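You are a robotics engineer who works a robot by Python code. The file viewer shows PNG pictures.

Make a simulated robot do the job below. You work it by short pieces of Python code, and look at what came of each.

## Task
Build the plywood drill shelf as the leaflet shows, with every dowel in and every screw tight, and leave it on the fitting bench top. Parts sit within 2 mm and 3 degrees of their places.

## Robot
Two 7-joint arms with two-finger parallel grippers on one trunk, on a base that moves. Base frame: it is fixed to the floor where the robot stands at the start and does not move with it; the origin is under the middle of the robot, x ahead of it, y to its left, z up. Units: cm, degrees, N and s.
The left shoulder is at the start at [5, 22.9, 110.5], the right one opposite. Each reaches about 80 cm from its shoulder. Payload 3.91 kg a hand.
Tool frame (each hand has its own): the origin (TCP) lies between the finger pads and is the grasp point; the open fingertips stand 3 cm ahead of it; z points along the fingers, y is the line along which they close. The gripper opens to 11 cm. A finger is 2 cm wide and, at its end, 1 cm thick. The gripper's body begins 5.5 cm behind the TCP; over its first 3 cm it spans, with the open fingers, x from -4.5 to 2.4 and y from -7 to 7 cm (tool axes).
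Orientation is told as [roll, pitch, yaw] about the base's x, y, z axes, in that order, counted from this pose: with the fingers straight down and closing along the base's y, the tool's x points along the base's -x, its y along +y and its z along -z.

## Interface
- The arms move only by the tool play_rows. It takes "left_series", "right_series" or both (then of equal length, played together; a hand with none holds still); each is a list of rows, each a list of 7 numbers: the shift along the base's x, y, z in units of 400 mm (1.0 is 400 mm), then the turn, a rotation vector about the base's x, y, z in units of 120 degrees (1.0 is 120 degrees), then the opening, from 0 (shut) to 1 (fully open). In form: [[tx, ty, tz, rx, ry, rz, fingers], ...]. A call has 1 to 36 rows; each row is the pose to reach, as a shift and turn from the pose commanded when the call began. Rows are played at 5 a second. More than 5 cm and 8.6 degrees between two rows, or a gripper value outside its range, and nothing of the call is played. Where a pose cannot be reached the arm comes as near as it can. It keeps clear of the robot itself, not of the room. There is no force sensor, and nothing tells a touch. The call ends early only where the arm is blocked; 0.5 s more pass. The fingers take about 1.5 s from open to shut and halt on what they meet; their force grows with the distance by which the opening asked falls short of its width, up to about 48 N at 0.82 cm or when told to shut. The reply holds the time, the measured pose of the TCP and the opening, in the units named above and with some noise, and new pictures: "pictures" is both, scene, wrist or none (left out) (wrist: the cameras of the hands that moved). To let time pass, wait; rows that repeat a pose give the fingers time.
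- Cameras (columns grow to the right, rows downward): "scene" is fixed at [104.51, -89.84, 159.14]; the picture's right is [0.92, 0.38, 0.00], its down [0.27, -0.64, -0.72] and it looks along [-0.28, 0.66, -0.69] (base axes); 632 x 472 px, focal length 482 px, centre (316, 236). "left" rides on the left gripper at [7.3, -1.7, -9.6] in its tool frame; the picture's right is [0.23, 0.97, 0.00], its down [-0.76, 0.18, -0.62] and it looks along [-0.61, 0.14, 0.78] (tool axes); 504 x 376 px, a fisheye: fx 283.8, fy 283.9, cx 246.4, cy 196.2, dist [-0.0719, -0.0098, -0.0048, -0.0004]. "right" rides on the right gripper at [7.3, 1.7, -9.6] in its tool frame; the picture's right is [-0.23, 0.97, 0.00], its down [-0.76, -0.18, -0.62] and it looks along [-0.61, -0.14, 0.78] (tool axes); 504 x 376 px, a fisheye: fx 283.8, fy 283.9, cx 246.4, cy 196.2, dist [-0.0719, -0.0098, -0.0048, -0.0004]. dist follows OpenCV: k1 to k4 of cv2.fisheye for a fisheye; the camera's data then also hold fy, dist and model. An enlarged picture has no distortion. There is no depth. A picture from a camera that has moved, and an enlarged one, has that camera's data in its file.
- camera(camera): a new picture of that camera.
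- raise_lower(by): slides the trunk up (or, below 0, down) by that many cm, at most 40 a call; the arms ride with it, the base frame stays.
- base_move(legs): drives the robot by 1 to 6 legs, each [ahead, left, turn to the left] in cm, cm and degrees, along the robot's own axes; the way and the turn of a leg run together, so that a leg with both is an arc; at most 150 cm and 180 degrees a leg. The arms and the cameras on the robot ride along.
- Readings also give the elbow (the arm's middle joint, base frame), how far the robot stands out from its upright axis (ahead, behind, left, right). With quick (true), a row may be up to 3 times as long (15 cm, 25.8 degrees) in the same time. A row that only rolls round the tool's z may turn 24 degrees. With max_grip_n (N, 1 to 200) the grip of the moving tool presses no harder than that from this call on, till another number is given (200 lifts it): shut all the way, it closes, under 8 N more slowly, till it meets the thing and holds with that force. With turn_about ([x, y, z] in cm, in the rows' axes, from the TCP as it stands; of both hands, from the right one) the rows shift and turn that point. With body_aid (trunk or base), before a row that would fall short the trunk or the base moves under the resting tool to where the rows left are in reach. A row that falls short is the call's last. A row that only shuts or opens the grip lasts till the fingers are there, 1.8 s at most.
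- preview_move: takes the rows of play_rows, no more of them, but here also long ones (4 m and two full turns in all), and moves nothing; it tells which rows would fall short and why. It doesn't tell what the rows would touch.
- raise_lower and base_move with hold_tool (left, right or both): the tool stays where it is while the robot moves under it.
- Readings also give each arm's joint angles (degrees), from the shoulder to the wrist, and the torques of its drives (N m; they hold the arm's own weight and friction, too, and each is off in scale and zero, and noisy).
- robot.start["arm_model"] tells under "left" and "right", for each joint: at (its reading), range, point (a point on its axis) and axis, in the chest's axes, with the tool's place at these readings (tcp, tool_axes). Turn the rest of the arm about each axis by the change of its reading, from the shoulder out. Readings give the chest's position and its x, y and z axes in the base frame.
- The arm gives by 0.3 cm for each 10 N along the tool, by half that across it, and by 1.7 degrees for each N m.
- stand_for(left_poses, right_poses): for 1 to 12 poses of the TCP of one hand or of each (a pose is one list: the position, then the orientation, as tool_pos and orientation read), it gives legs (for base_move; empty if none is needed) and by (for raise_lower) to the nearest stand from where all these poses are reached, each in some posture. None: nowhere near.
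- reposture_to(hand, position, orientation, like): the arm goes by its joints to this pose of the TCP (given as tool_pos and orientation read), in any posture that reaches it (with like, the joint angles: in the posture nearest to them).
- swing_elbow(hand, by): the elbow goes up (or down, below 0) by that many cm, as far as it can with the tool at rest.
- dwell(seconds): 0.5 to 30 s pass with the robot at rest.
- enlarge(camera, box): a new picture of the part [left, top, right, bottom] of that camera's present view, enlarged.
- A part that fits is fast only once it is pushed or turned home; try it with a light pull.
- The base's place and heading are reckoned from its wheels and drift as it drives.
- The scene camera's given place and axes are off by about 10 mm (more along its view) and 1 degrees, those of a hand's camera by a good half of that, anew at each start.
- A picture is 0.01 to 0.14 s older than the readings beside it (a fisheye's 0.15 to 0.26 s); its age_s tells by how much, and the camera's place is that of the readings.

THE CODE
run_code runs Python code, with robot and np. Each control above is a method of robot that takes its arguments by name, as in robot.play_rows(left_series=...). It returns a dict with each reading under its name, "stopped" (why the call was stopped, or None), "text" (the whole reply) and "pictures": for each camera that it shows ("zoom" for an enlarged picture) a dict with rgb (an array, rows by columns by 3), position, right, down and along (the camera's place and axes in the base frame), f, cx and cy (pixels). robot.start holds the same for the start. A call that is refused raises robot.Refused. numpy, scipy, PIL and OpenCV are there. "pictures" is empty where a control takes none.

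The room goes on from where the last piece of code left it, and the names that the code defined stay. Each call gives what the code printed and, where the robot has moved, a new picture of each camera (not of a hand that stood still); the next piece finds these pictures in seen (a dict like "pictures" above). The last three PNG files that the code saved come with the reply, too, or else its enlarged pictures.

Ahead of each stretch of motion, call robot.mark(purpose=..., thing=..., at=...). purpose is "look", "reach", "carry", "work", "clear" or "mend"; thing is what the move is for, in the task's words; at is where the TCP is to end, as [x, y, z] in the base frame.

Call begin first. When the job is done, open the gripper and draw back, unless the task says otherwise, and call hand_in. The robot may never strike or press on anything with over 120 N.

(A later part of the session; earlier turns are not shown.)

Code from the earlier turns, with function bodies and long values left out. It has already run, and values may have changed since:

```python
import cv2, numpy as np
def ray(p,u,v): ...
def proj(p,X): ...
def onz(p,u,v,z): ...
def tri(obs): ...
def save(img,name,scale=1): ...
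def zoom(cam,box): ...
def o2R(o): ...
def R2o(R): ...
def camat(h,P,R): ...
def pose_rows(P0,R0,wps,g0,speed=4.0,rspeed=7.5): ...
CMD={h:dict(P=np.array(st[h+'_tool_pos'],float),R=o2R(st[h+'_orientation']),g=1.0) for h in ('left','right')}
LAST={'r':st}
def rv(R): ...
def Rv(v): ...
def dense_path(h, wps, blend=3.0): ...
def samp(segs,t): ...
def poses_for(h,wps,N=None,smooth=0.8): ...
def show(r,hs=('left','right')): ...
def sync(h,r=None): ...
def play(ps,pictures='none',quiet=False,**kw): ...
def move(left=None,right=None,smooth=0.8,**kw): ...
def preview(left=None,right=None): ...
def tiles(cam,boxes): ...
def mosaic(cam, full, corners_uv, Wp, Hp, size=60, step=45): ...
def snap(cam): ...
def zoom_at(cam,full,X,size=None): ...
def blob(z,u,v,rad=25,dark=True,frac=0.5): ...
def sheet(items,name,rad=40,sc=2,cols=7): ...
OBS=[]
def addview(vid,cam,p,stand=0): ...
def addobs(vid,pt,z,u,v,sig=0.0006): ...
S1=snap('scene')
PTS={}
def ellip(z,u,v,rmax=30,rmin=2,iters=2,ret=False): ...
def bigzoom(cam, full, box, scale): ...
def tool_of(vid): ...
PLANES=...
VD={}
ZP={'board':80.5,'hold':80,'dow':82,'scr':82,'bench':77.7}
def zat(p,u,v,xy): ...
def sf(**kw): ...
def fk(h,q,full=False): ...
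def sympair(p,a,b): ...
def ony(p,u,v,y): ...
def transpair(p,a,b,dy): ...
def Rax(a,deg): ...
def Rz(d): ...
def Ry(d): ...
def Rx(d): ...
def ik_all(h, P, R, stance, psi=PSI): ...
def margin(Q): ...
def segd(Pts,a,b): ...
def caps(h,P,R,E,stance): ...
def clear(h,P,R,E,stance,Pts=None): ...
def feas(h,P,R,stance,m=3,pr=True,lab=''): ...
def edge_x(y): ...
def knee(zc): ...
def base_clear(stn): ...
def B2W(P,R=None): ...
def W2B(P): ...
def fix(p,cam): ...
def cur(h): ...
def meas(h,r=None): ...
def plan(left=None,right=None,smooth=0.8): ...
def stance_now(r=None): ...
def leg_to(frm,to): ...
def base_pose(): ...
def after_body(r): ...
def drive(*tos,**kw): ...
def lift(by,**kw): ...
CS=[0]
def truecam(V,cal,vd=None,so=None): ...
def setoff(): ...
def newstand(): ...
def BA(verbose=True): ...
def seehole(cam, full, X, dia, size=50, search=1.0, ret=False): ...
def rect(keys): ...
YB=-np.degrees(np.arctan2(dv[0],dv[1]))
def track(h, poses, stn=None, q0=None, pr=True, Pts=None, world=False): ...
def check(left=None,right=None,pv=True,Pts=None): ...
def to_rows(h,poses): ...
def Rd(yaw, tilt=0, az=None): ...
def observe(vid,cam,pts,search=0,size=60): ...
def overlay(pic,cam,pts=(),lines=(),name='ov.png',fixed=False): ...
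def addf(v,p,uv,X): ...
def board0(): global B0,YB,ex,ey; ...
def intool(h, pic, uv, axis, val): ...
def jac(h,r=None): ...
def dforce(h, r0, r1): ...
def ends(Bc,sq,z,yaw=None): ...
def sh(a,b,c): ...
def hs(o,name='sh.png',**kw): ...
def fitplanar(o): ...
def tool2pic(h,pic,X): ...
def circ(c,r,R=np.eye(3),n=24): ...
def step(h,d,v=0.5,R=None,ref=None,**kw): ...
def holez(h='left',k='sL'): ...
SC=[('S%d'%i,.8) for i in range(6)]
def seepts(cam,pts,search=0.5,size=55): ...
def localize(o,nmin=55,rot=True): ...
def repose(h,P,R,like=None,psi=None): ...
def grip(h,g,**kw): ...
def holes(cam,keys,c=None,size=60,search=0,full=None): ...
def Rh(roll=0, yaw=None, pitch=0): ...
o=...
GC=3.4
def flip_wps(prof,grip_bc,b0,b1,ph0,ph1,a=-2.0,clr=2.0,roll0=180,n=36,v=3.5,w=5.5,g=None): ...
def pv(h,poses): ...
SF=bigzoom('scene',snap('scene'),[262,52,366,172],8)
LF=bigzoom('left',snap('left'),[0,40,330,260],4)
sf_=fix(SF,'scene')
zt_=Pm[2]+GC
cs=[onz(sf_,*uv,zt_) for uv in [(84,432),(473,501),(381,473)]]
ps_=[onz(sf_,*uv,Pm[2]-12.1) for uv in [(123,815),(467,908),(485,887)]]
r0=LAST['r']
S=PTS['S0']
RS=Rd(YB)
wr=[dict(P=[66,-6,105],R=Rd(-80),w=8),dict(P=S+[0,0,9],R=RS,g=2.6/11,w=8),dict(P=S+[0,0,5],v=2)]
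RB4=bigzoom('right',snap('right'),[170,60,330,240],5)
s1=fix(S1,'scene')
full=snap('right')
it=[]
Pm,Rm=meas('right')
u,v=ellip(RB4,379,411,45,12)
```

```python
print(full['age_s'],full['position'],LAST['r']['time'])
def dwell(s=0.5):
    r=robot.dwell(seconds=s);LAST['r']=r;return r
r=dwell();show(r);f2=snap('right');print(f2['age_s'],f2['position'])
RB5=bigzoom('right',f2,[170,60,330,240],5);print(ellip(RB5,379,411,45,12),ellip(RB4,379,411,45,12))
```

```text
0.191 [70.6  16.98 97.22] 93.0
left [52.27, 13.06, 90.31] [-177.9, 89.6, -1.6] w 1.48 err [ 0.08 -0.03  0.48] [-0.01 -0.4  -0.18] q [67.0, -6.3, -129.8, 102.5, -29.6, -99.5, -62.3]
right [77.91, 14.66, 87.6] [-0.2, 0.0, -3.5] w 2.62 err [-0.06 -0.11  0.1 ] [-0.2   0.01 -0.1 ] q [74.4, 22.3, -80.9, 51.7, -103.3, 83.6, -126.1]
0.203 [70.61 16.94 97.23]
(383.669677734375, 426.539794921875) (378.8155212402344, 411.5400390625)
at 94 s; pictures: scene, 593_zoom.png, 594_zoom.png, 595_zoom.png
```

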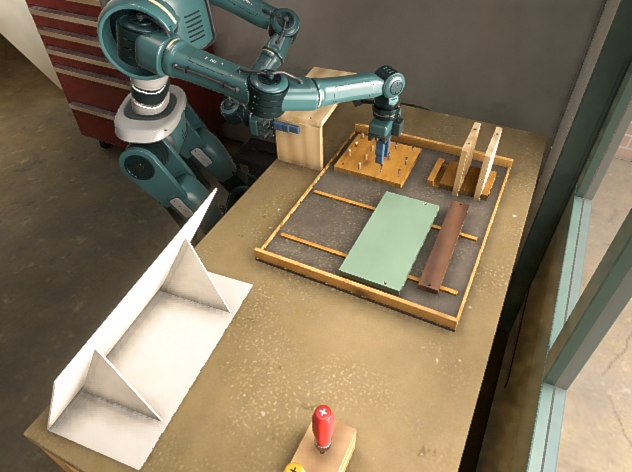

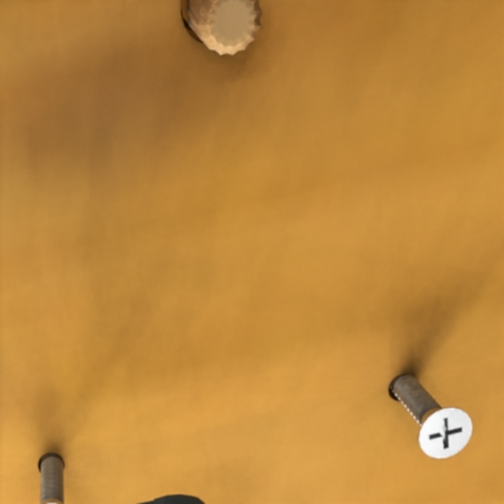

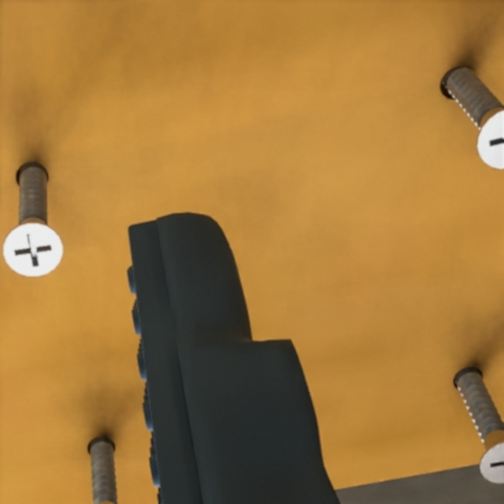

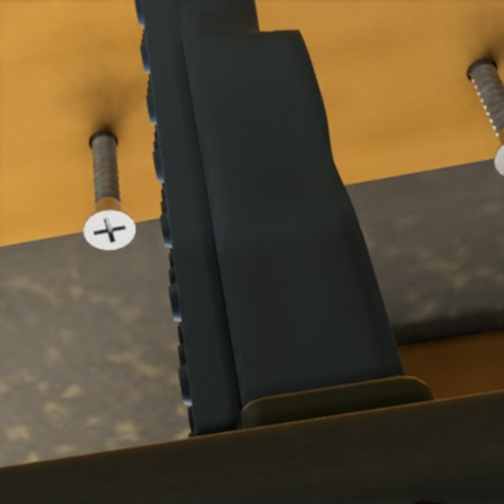

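```python
OBS[:]=[o_ for o_ in OBS if o_['v']!='R6'];VD['R6']=np.zeros(6);it=observe('R6','right',SC,size=50);BA()
ZB=77.82
Pm,Rm=meas('right');u,v=ellip(RB5,383,426,45,12);St=intool('right',RB5,(u,v),2,Pm[2]-ZP['scr']);print(St,Rm.T@(PTS['S0']-Pm))
P,R=cur('right');Pg=P+R@np.array([St[0],St[1],0]);Pg[2]=ZP['scr']+3-1.05
r=move(None,dict(P=Pg,g=1.8/11,v=1.2),quiet=True);r=grip('right',0);r=dwell();GS=meas('right');print(GS[1].T@(PTS['S0']-GS[0]))
g0=bigzoom('right',snap('right'),[205,110,295,210],6)
# hole place from the scene camera
def tophole(X,dia=0.85):
    z,u,v,n=seehole('scene',snap('scene'),X,dia,search=0);return onz(fix(z,'scene'),u,v,X[2]),n
ZU=ZB+15.5
r=step('right',[0,0,3],v=1.0)
r=dwell();g1=bigzoom('right',snap('right'),[205,110,295,210],6);save(np.hstack([g0['rgb'],g1['rgb']]),'g.png')
zs=zoom_at('scene',fix(S1,'scene'),PTS['S0']+[0,0,2]);save(zs['rgb'],'g2.png',1.5)
```

```text
scene [-0.02 -0.66 -1.36 -0.51 -1.04  0.91] sd [0.27 0.16 0.17 0.07 0.11 0.07]
left [ 0.56  0.23 -0.82 -0.27  0.    0.46] sd [0.03 0.03 0.05 0.07 0.09 0.07]
right [ 0.04 -0.03 -0.72  0.27  0.03  0.11] sd [0.04 0.04 0.06 0.1  0.07 0.07]
{'board': np.float64(80.88), 'hold': np.float64(80.31), 'dow': np.float64(81.94), 'scr': np.float64(82.5), 'bench': np.float64(77.84), 'ptop': np.float64(92.89), 'b2': np.float64(79.3)} cost 62 797 stand [ 0.41 -0.32 -0.35]
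{'R3': [0.02, -0.02, 0.05, 0.03, -0.0, -0.02], 'L4': [-0.04, -0.02, -0.05, -0.01, 0.02, -0.01], 'L5': [0.01, -0.01, 0.04, 0.01, -0.02, -0.02], 'L6': [0.0, 0.0, 0.02, 0.01, -0.01, 0.0], 'R5': [-0.0, 0.01, 0.02, -0.0, 0.0, 0.0], 'R6': [0.0, -0.01, -0.04, -0.0, 0.0, -0.0]}
[]
[0.68 0.76 1.73 1.3  0.98 0.86 0.98 0.53 0.27 1.2  1.76 2.39 1.17 1.04 1.63 1.29 1.52 1.18 1.8  1.68]
[-0.13  0.05  5.1 ] [-0.01  0.12  5.09]
right [78.02, 14.78, 84.62] [0.0, 0.0, -3.5] w 0.64 err [-0.08 -0.03  0.17] [ 0.   0.  -0.1] q [71.9, 20.1, -81.5, 47.1, -103.9, 80.0, -128.1]
[ 0.09 -0.02  2.11]
right cmd [78.54 14.13 87.45] meas [78.32 14.14 87.51] err [-0.22  0.02  0.06] rot [ 0.01  0.1  -0.1 ] w 0.64 F
at 98 s; pictures: scene, right, g.png, g2.png
```

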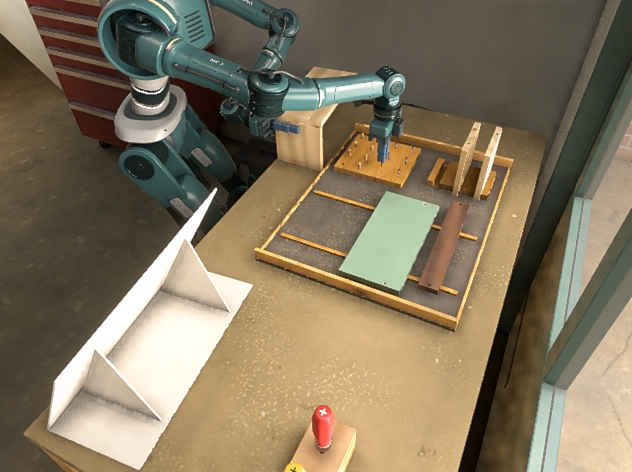

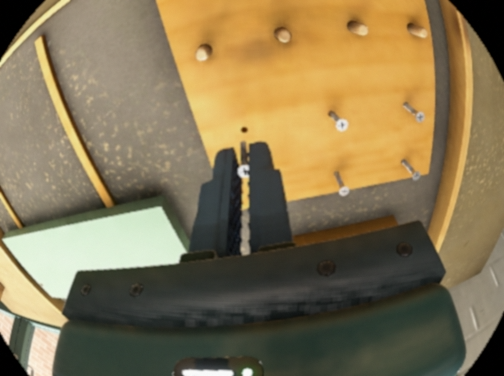

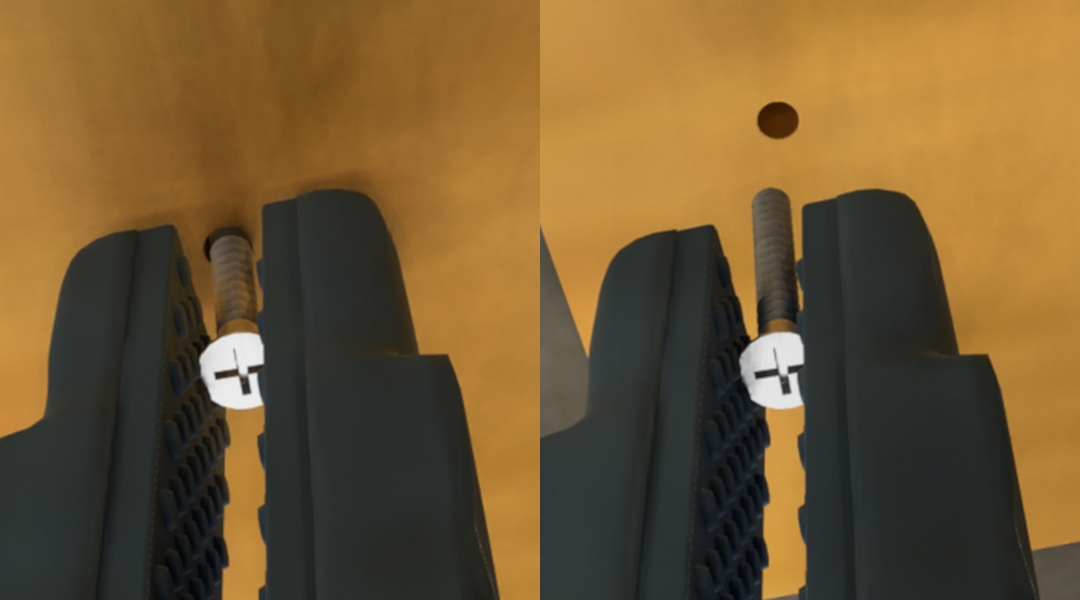

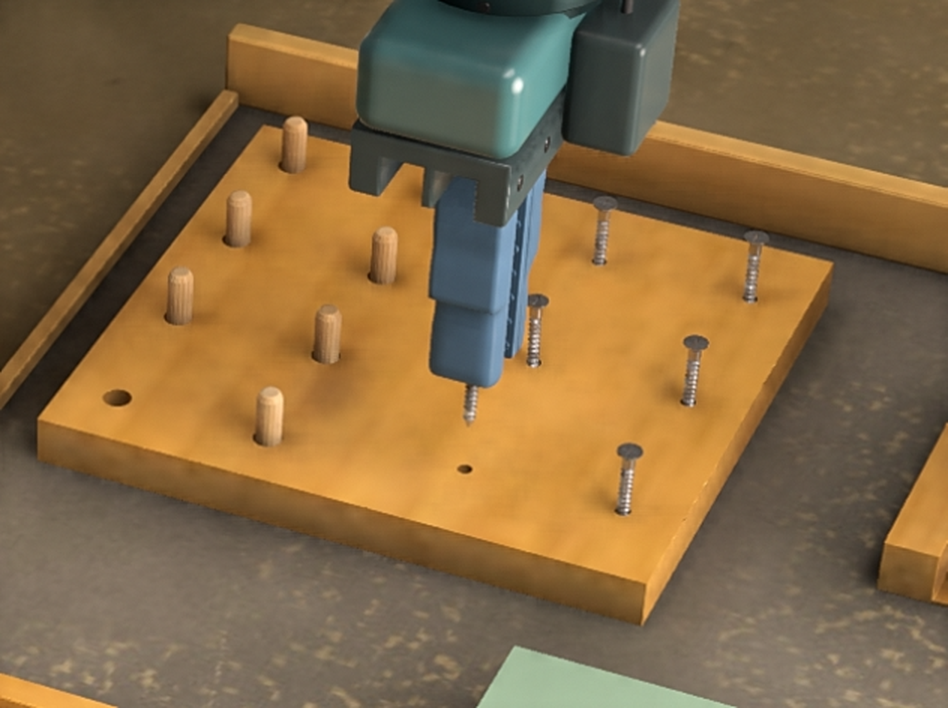

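```python
Pm,Rm=meas('right');hd=intool('right',g1,(778-540,370),2,2.08);print('head',hd)
zsf=fix(zs,'scene');tipw=zat(zsf,468/1.5,425/1.5,Pm+Rm@hd);tip=Rm.T@(tipw-Pm);print('tip',tip,'len',tip[2]-hd[2])
print('shank end',intool('right',g1,(771-540,203),2,tip[2]-0.4))
Hs,n=tophole(np.array([58.3,12.55,ZU]));print(Hs,n)
robot.mark(purpose='carry',thing='screw',at=W2B(Hs+[0,0,3.6]).tolist())
P,R=cur('right');Ph=Hs+[0,0,tip[2]+1.3]
wr=[dict(P=[72,13.7,99],v=3.5),dict(P=[61,12.8,101.3],v=3),dict(P=Ph,v=1.5)]
check(None,wr)
r=move(None,wr);r=dwell()
g2=bigzoom('right',snap('right'),[170,60,330,210],6);save(g2['rgb'],'g.png')
g3=bigzoom('left',snap('left'),[190,10,290,120],6);save(g3['rgb'],'g2.png')
```

```text
head [-0.04 -0.05  2.08]
tip [-0.01 -0.06  5.61] len 3.530647603643513
shank end [-0.04 -0.13  5.21]
[58.25 12.53 93.32] 58
right n 11 min margin 15.2 min clear 13.0 max jump 8 end q [81.0, 41.0, -77.0, 113.0, -94.0, 99.0, -84.0] E [ 57.3 -17.1 114.4] psi 100.0
every row is in reach
right [57.79, 13.17, 100.31] [0.0, 0.1, -3.6] w 0.64 err [-0.04  0.07  0.08] [ 0.01  0.1  -0.2 ] q [80.0, 40.6, -75.8, 112.8, -94.0, 100.0, -84.1]
at 101 s; pictures: scene, right, g.png, g2.png
```

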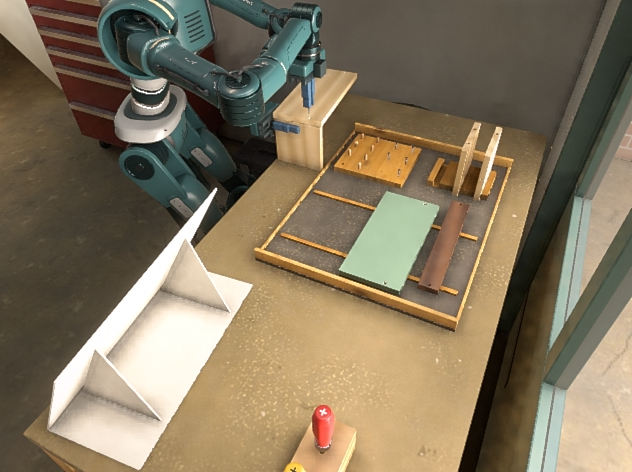

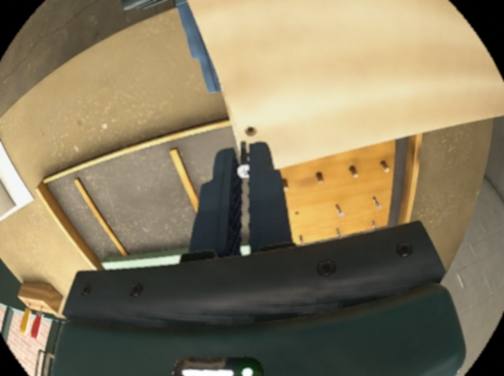

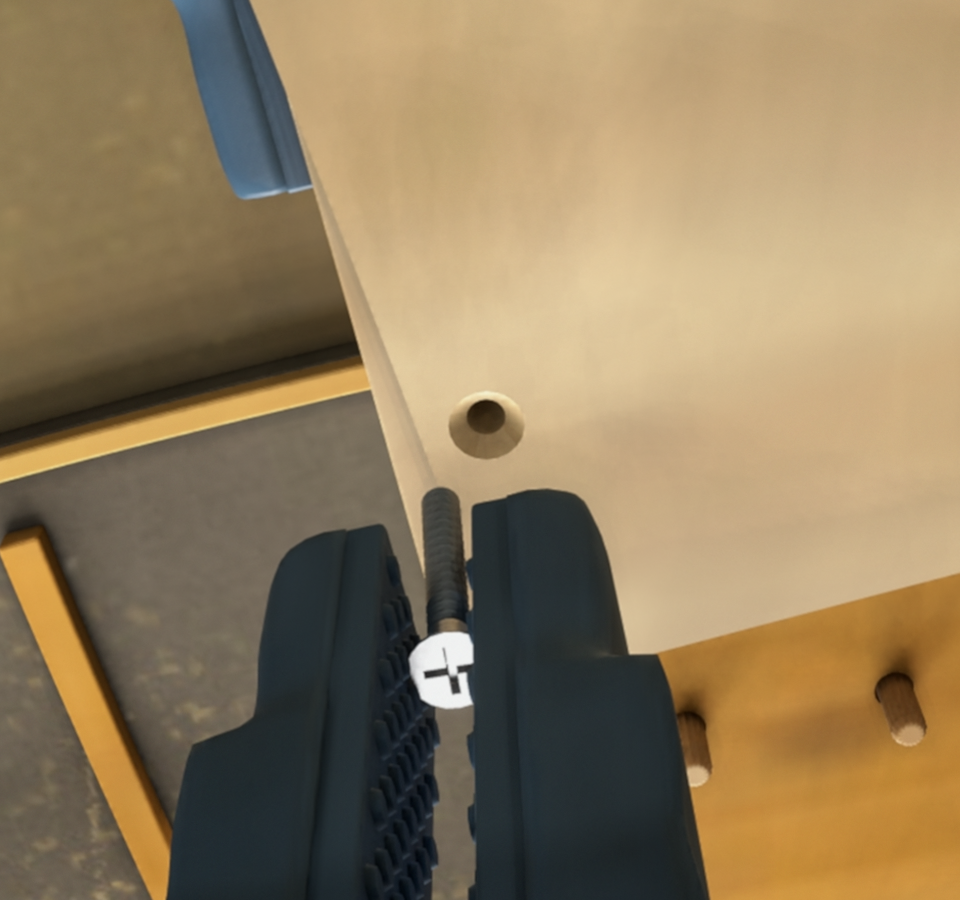

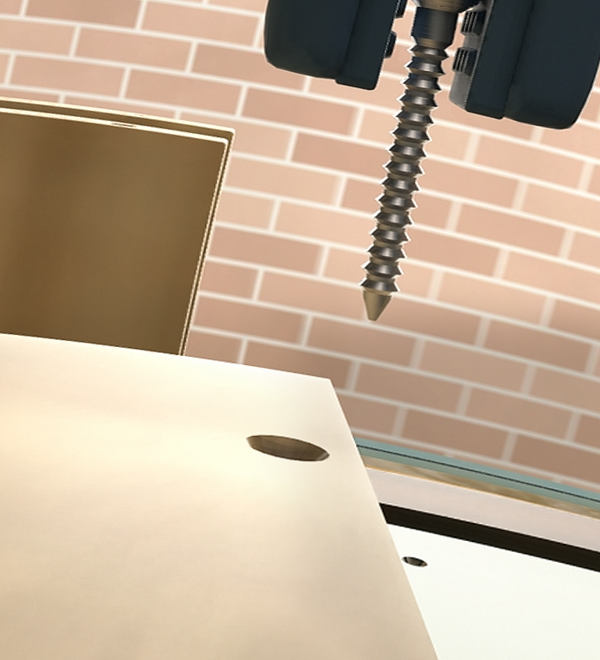

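```python
gr=fix(g2,'right');gl=fix(g3,'left');Pm,Rm=meas('right');Pl,Rl=meas('left')
uh=ellip(g2,486,425,55,25);ul=ellip(g3,287,447,55,5);print(uh,ul)
Hw,e=tri([(gr,*uh),(gl,*ul)]);print('hole',Hw,e,'in right tool',Rm.T@(Hw-Pm),intool('right',g2,uh,2,Pm[2]-ZU),'in left tool',Rl.T@(Hw-Pl))
tipw=Pm+Rm@np.array([-0.03,-0.1,5.6]);print('tip pred',tipw,proj(gl,tipw),'seen',zat(gl,373,320,tipw),'hole by left on z',onz(gl,*ul,ZU),zat(gl,*ul,Hw))
print('hole in left tool at z=5.5',intool('left',g3,ul,2,5.5),' tip',intool('left',g3,(373,320),2,5.5))
# panel's outer edge and board's end edge as the right camera sees them
print('panel edge',[intool('right',g2,uv,2,Pm[2]-ZU+1.5) for uv in [(314,190),(371,390),(421,560)]])
print('board edge',[intool('right',g2,uv,2,Pm[2]-ZU) for uv in [(250,0),(310,150)]],intool('right',g2,(437,487),2,Pm[2]-ZU+1.5))
```

```text
(486.194091796875, 424.72314453125) (288.4990234375, 448.1292419433594)
hole [58.27 12.86 93.45] [0.03055294285281234, 0.030552942852814655] in right tool [-0.02  0.25  6.87] [-0.1   0.35  7.  ] in left tool [ 3.12 -0.73  5.62]
tip pred [58.26 12.52 94.72] [349.99 335.07] seen [58.24 12.34 94.92] hole by left on z [58.77 12.78 93.32] [58.27 12.83 93.46]
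hole in left tool at z=5.5 [ 3.24 -0.62  5.5 ]  tip [ 4.71 -0.13  5.5 ]
panel edge [array([ 2.62, -1.  ,  8.5 ]), array([-0.01, -1.01,  8.5 ]), array([-2.44, -0.99,  8.5 ])]
board edge [array([ 5.26, -0.86,  7.  ]), array([ 3.48, -0.7 ,  7.  ])] [-1.48 -0.55  8.5 ]
at 101 s; pictures: none, as the robot has not moved
```

```python
P,R=cur('right');robot.mark(purpose='work',thing='screw',at=W2B(P+[0,-0.15,-3.2]).tolist())
r0=step('right',R@np.array([-0.03,0.46,0])+[0,0,-1.0],v=0.6)
r=step('right',[0,0,-1.65],v=0.4,ref=r0)
a=bigzoom('left',snap('left'),[190,10,290,120],6)
if meas('right')[0][2]-cur('right')[0][2]<0.3:
    robot.mark(purpose='mend',thing='bottom board',at=W2B(P+[0,-0.15,-2.65]).tolist())
    r=step('right',R@np.array([0,-0.64,0]),v=0.2,ref=r0);dwell()
g3=bigzoom('left',snap('left'),[190,10,290,120],6);save(np.hstack([a['rgb'],g3['rgb']]),'g2.png')
g2=bigzoom('right',snap('right'),[150,0,330,210],5);save(g2['rgb'],'g.png')
SF=bigzoom('scene',snap('scene'),[268,85,338,145],12);save(SF['rgb'],'g3.png')
```

```text
right cmd [58.31 12.99 99.23] meas [58.17 13.01 99.28] err [-0.14  0.02  0.05] rot [-0.1   0.01 -0.2 ] w 0.64 F 
right cmd [58.31 12.99 97.58] meas [58.36 12.96 97.62] err [ 0.05 -0.03  0.04] rot [-0.1   0.01 -0.1 ] w 0.64 F [-0.7  0.8  0.5]
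right cmd [58.27 12.35 97.58] meas [58.17 12.31 97.53] err [-0.1  -0.04 -0.05] rot [ 0.   0.  -0.1] w 0.64 F [-2.  -1.5  0.9]
at 105 s; pictures: scene, right, left, g2.png, g.png, g3.png
```

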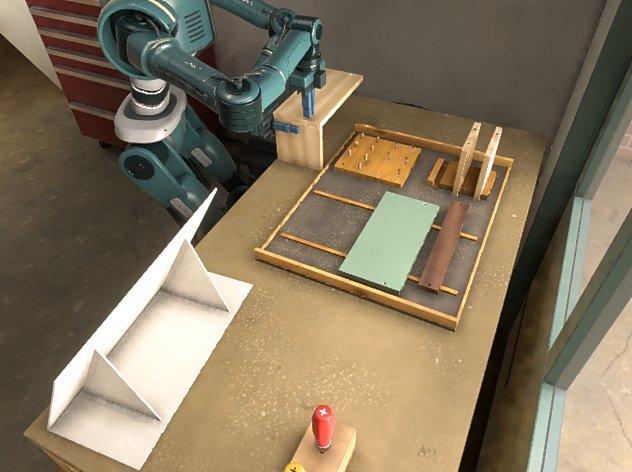

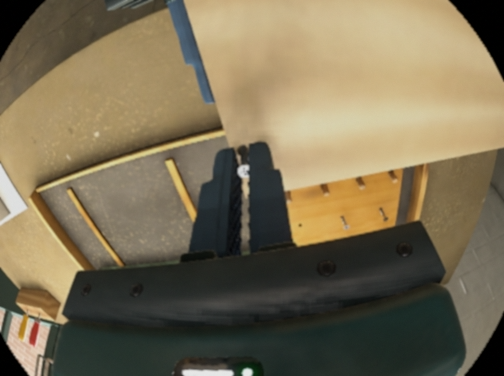

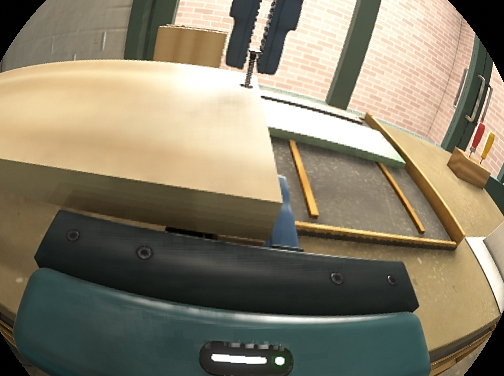

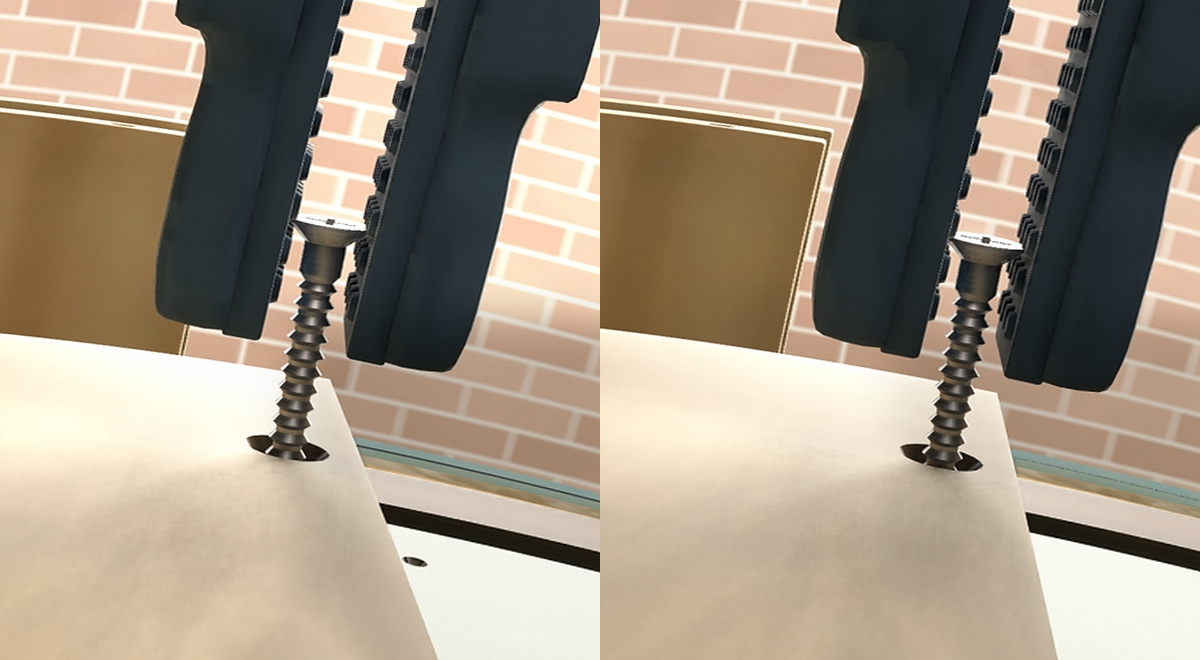

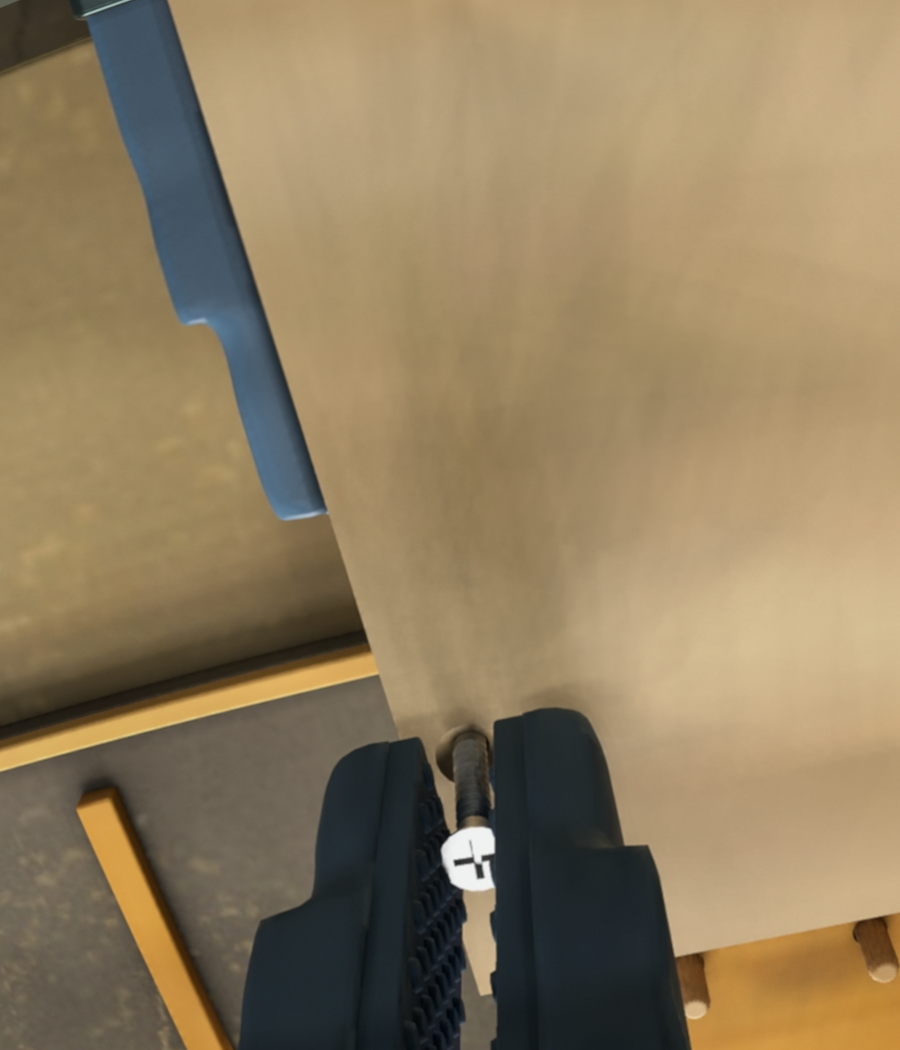

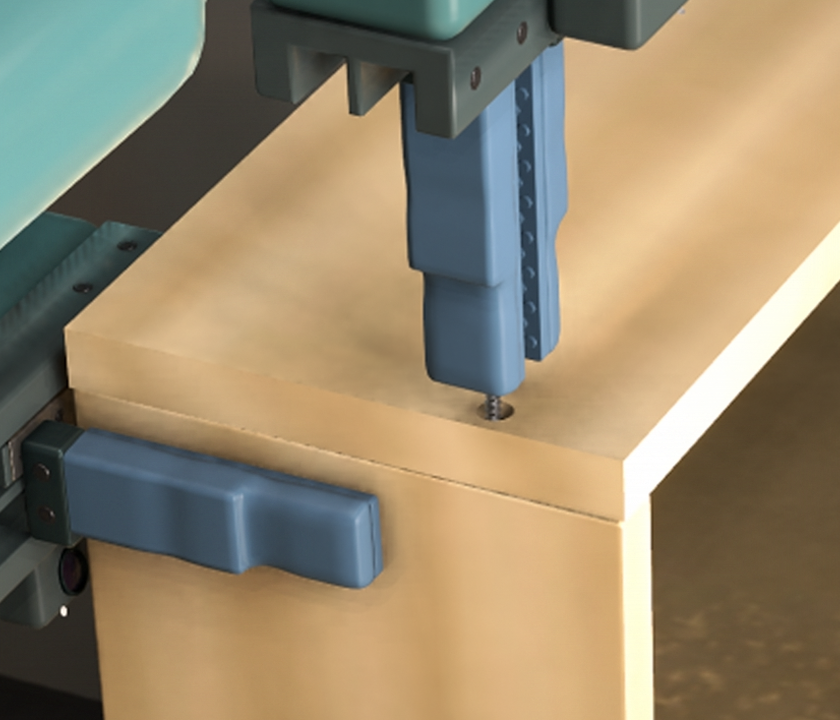

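```python
print(intool('left',g3,(341.5,457),2,5.6))
sf_=fix(SF,'scene');zt_=93.45
cs=[onz(sf_,*uv,zt_) for uv in [(64,329),(624,459)]];print('board end yaw',np.degrees(np.arctan2(*(cs[1]-cs[0])[1::-1])),'tool',np.degrees(np.arctan2(*meas('left')[1][1::-1,2])))
P,R=cur('right');robot.mark(purpose='work',thing='screw',at=W2B(P+[0,0,-1]).tolist())
r=step('right',R@np.array([0,-0.06,0]),v=0.2,ref=r0)
r=step('right',[0,0,-0.85],v=0.3,ref=r0);dwell()
a=g3;g3=bigzoom('left',snap('left'),[190,10,290,120],6);save(np.hstack([a['rgb'],g3['rgb']]),'g2.png')
```

```text
[ 3.23 -0.09  5.6 ]
board end yaw -2.8055908467882418 tool -3.9503071380851713
right cmd [58.27 12.29 97.58] meas [58.17 12.31 97.54] err [-0.1   0.02 -0.04] rot [ 0.   0.  -0.1] w 0.64 F [-1.2 -3.8  2. ]
right cmd [58.27 12.29 96.73] meas [58.15 12.39 97.14] err [-0.12  0.1   0.41] rot [-0.11 -0.09 -0.1 ] w 0.64 F [-0.   2.3 -6.4]
at 107 s; pictures: scene, right, left, g2.png
```

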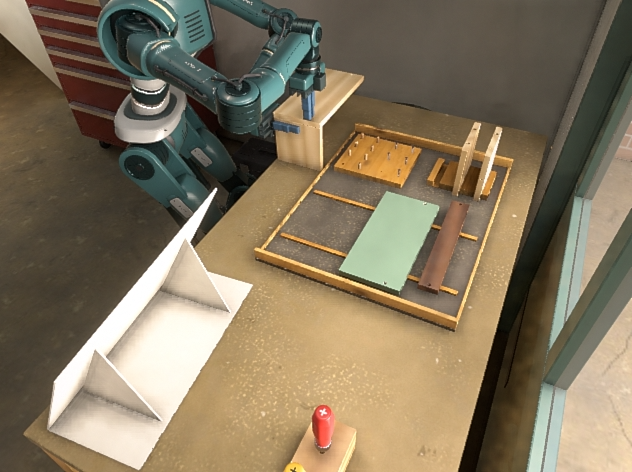

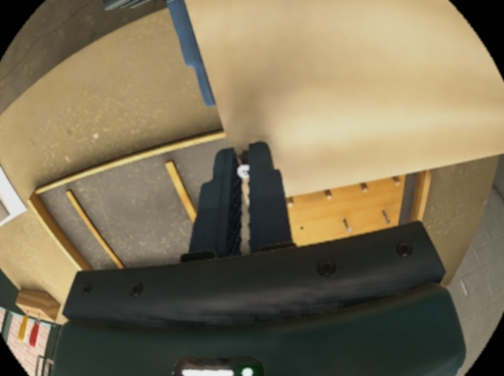

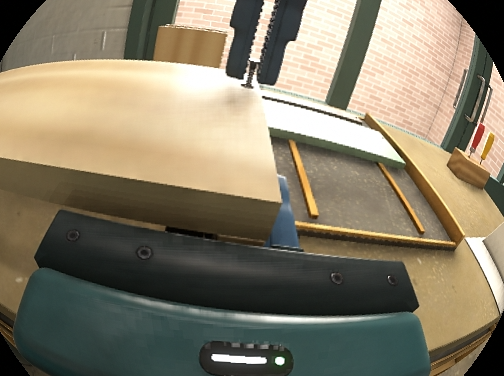

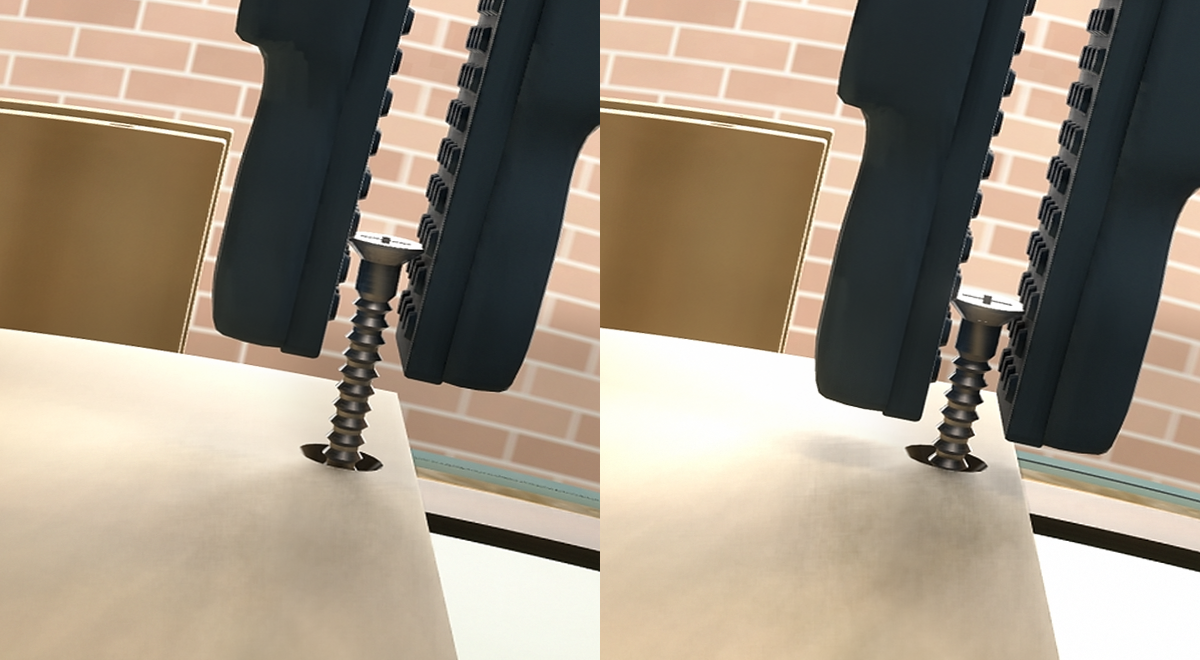

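```python
def headh(pic,head,hole): return intool('left',pic,head,2,5.6)[0]-intool('left',pic,hole,2,5.6)[0]
print('head height',headh(g3,(387,299),(346,458)))
def turn_poses(h,Pt,At,deg,adv=0,rate=8.0):
    # turn about a line given in the tool frame (point Pt, direction At), advancing along it
    P,R,g=CMD[h]['P'],CMD[h]['R'],CMD[h]['g'];At=np.array(At,float)/np.linalg.norm(At);C=P+R@Pt;A=R@At
    T=abs(deg)/rate;e=min(1.0,T/2);N=int(np.ceil(T+e));out=[]
    for i in range(1,N+1):
        s=i/N*(T+e);t=(s*s/(2*e) if s<e else (T-(T+e-s)**2/(2*e) if s>T else s-e/2))/T
        Q=Rv(A*deg*t);out.append((C+Q@(P-C)+A*adv*t,Q@R,g))
    return out
print(LAST['r']['right_joint torques'],LAST['r']['right_joint angles'])
r=play({'right':turn_poses('right',np.array([-0.04,-0.07,2.1]),[0,0,1],240,0.12)});print(r['right_joint torques']);dwell();show(LAST['r'],['right'])
a=g3;g3=bigzoom('left',snap('left'),[190,10,290,120],6);save(np.hstack([a['rgb'],g3['rgb']]),'g2.png')
g2=bigzoom('right',snap('right'),[205,110,295,210],6);save(g2['rgb'],'g.png')
```

```text
head height 1.6985062353287148
[10.18, 0.59, 3.85, -0.46, 0.15, -0.11, -0.05] [76.6, 41.4, -78.0, 113.0, -98.1, 96.7, -84.9]
right [57.73, 12.75, 96.87] [-0.3, 0.1, 116.8] w 0.63 err [-0.1   0.03  0.26] [ 0.05 -0.31  0.2 ] q [68.7, 39.7, -68.2, 113.3, -102.4, 103.3, 153.7]
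[10.34, 1.98, 4.53, -0.29, 0.02, 0.11, 0.06]
right [57.73, 12.75, 96.87] [-0.4, 0.1, 116.7] w 0.63 err [-0.1   0.03  0.26] [ 0.09 -0.4   0.1 ] q [68.7, 39.7, -68.1, 113.3, -102.4, 103.3, 153.7]
at 114 s; pictures: scene, right, left, g2.png, g.png
```

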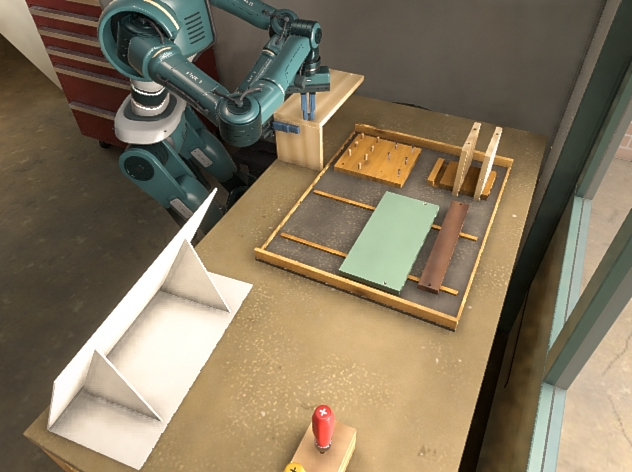

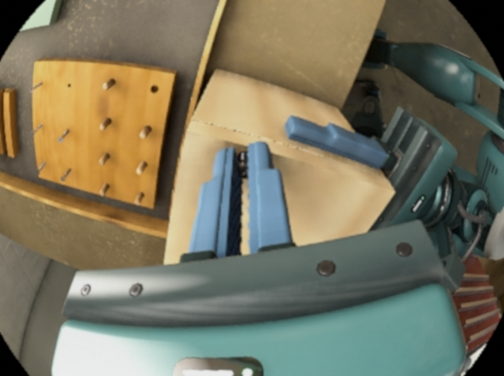

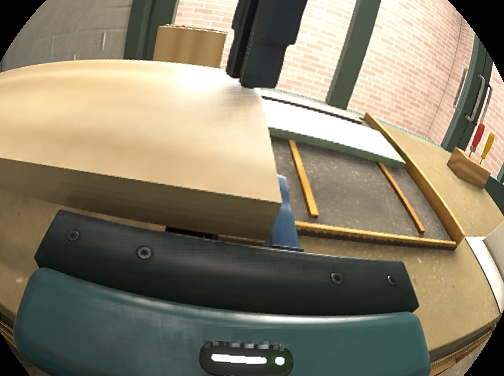

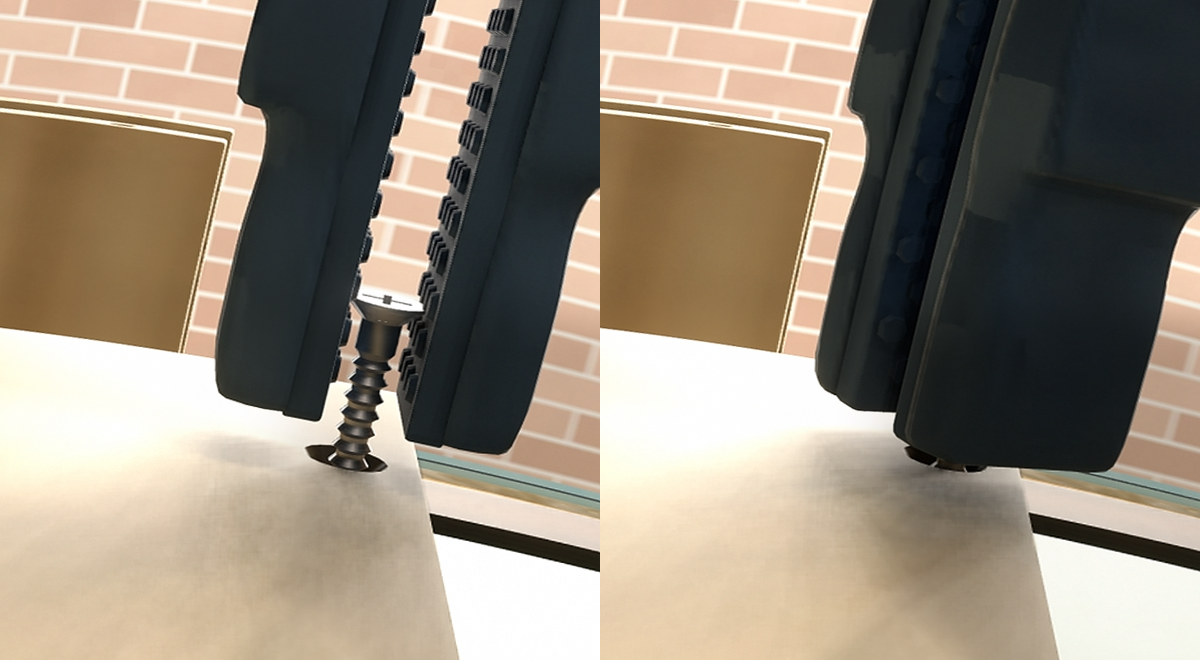

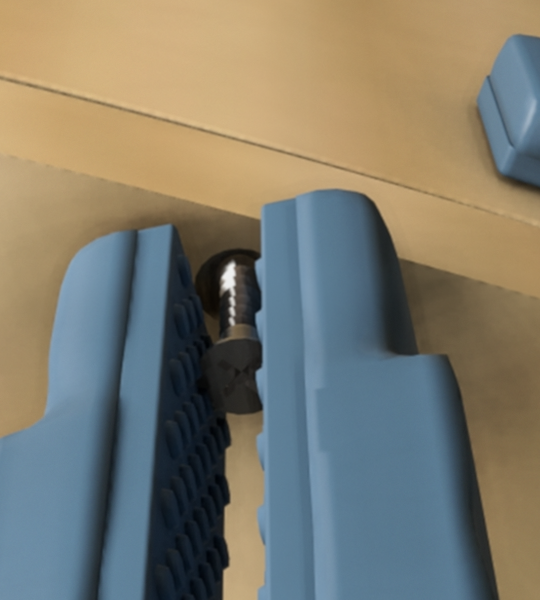

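```python
P,R=cur('right');robot.mark(purpose='clear',thing='screw',at=W2B([48,-12,116]).tolist())
wr=[dict(P=P+[0,0,0.25],g=2.2/11,n=2.5),dict(P=P+[0,0,6],g=4.5/11,v=2.5),dict(P=[49,-10,116],R=Rd(180),v=4,w=8)]
check(None,wr)
r=move(None,wr,smooth=0.4)
a=g3;g3=bigzoom('left',snap('left'),[190,10,290,120],6);save(g3['rgb'],'g2.png')
```

```text
right n 14 min margin -3.3 min clear 9.3 max jump 11 end q [103.0, 84.0, -60.0, 134.0, -56.0, 118.0, 81.0] E [ 43.2 -35.3 119.8] psi 110.0
every row is in reach
right [48.76, -9.58, 116.05] [-0.1, -0.1, -179.6] w 4.54 err [ 0.05 -0.09  0.05] [0.1  0.1  0.05] q [130.8, 84.9, -89.6, 134.5, -56.2, 115.3, 78.4]
at 118 s; pictures: scene, right, left, g2.png
```

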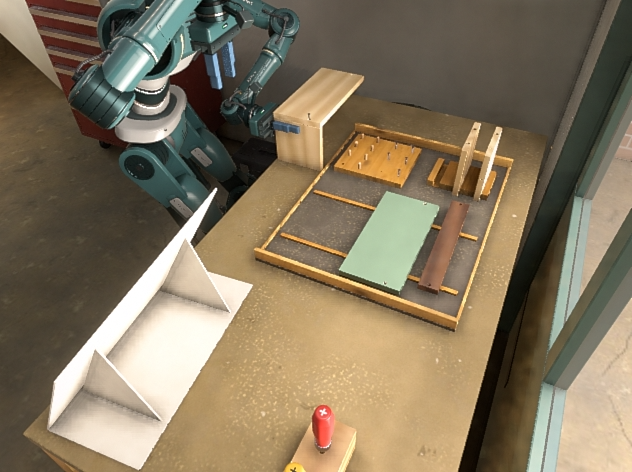

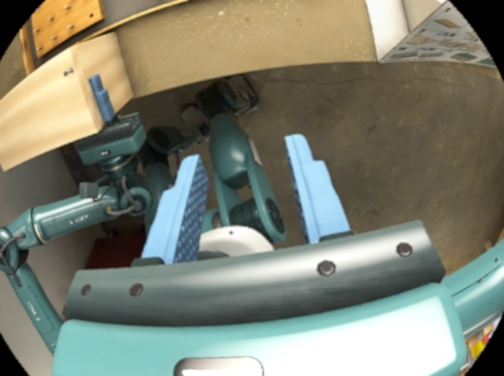

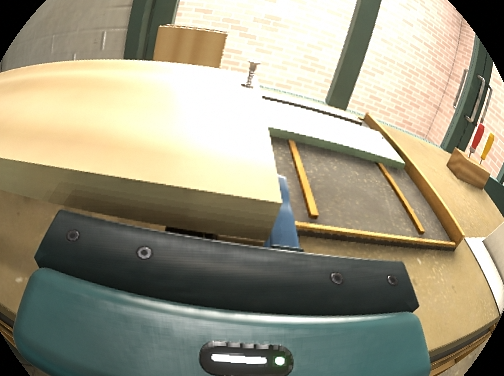

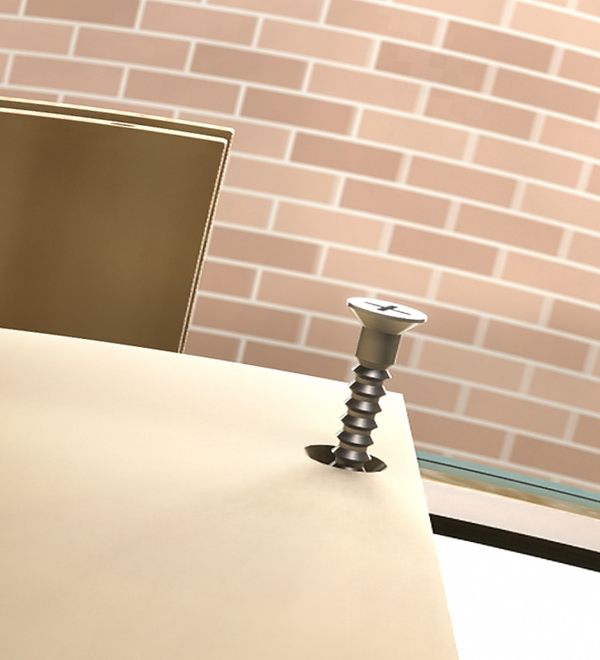

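```python
Pl,Rl=cur('left');PLEV=(Pl.copy(),Rl.copy());ax=Rl[:,2]
piv=Pl+Rl@np.array([0,-0.75,0]);piv[2]=ZB
print(Pl,Rl@np.array([0,-0.75,0]))
def tentpose(th,dz=0): Q=Rv(-ax*th);return piv+Q@(Pl+[0,0,dz]-piv),Q@Rl
T=[tentpose(t,0.3) for t in (5,10,15,20,25.3)];print(T[-1][0])
pv('left',T+[(T[-1][0]-ax*d,T[-1][1]) for d in (3,6,9,10.5)])
```

```text
[52.62 12.56 89.83] [ 0.05  0.75 -0.  ]
[52.98 17.89 89.27]
left hand would fall short: row 8, 9 (row 8: the arm would meet the robot's body; short by 1.2 cm and 0.0 degrees; no clear posture reaches the last pose from here; it does with the base -7.1 cm ahead and 7.1 to the left; it does with the tool turned by [0.0, -6.0, -14.0] degrees about the base axes; with body_aid the robot looks for a place from which the rows are in reach)
at 118 s; pictures: scene
```

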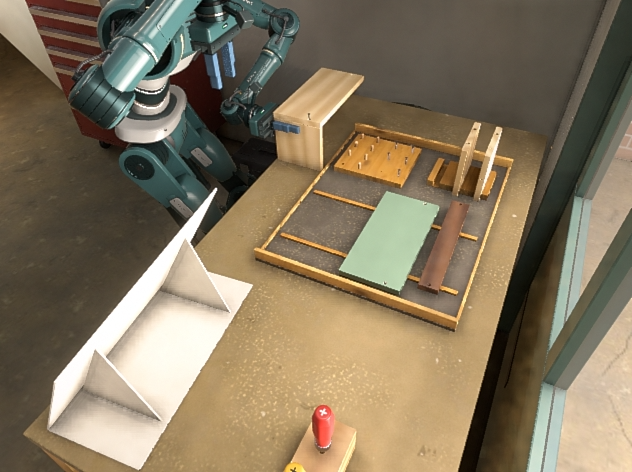

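```python
robot.mark(purpose='carry',thing='bottom board with left side',at=W2B(T[-1][0]).tolist())
T=[tentpose(t,0.4) for t in (5,10,15,20,23.5,25.3)]
r=move([dict(P=P,R=R,w=4 if i<4 else 1.2) for i,(P,R) in enumerate(T)],smooth=0.5);print(r['left_joint torques'])
zs=zoom('scene',[255,70,385,180])
```

```text
left [52.68, 18.51, 89.44] [90.3, 64.8, -93.4] w 1.48 err [0.16 0.05 0.08] [ 0.09 -0.13 -0.15] q [60.6, 9.1, -122.5, 107.2, -41.9, -90.1, -43.3]
[9.73, -1.06, 5.56, 2.2, -1.03, -0.42, -0.68]
at 120 s; pictures: scene, left, 705_zoom.png
```

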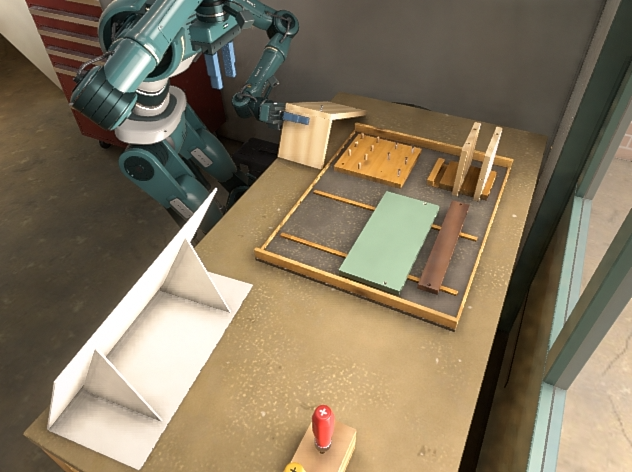

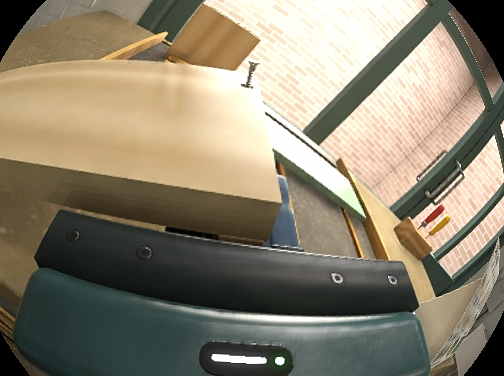

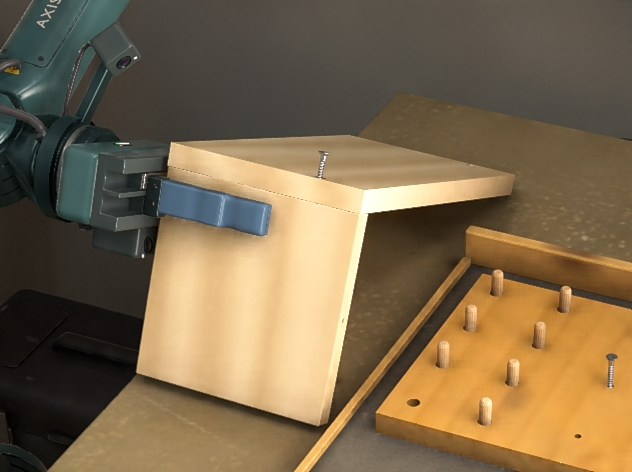

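```python
P,R=tentpose(26.8,0.35);r=move(dict(P=P,R=R,w=1.0));print(r['left_joint torques'])
zs=zoom('scene',[255,70,385,180])
```

```text
left [52.57, 18.73, 89.23] [91.4, 64.2, -92.5] w 1.48 err [ 0.03 -0.01  0.04] [ 0.97 -0.67 -0.24] q [60.4, 9.6, -122.7, 107.0, -42.9, -89.9, -42.2]
[8.99, -0.93, 5.55, 2.22, -0.8, -0.6, -0.13]
at 121 s; pictures: scene, 708_zoom.png
```

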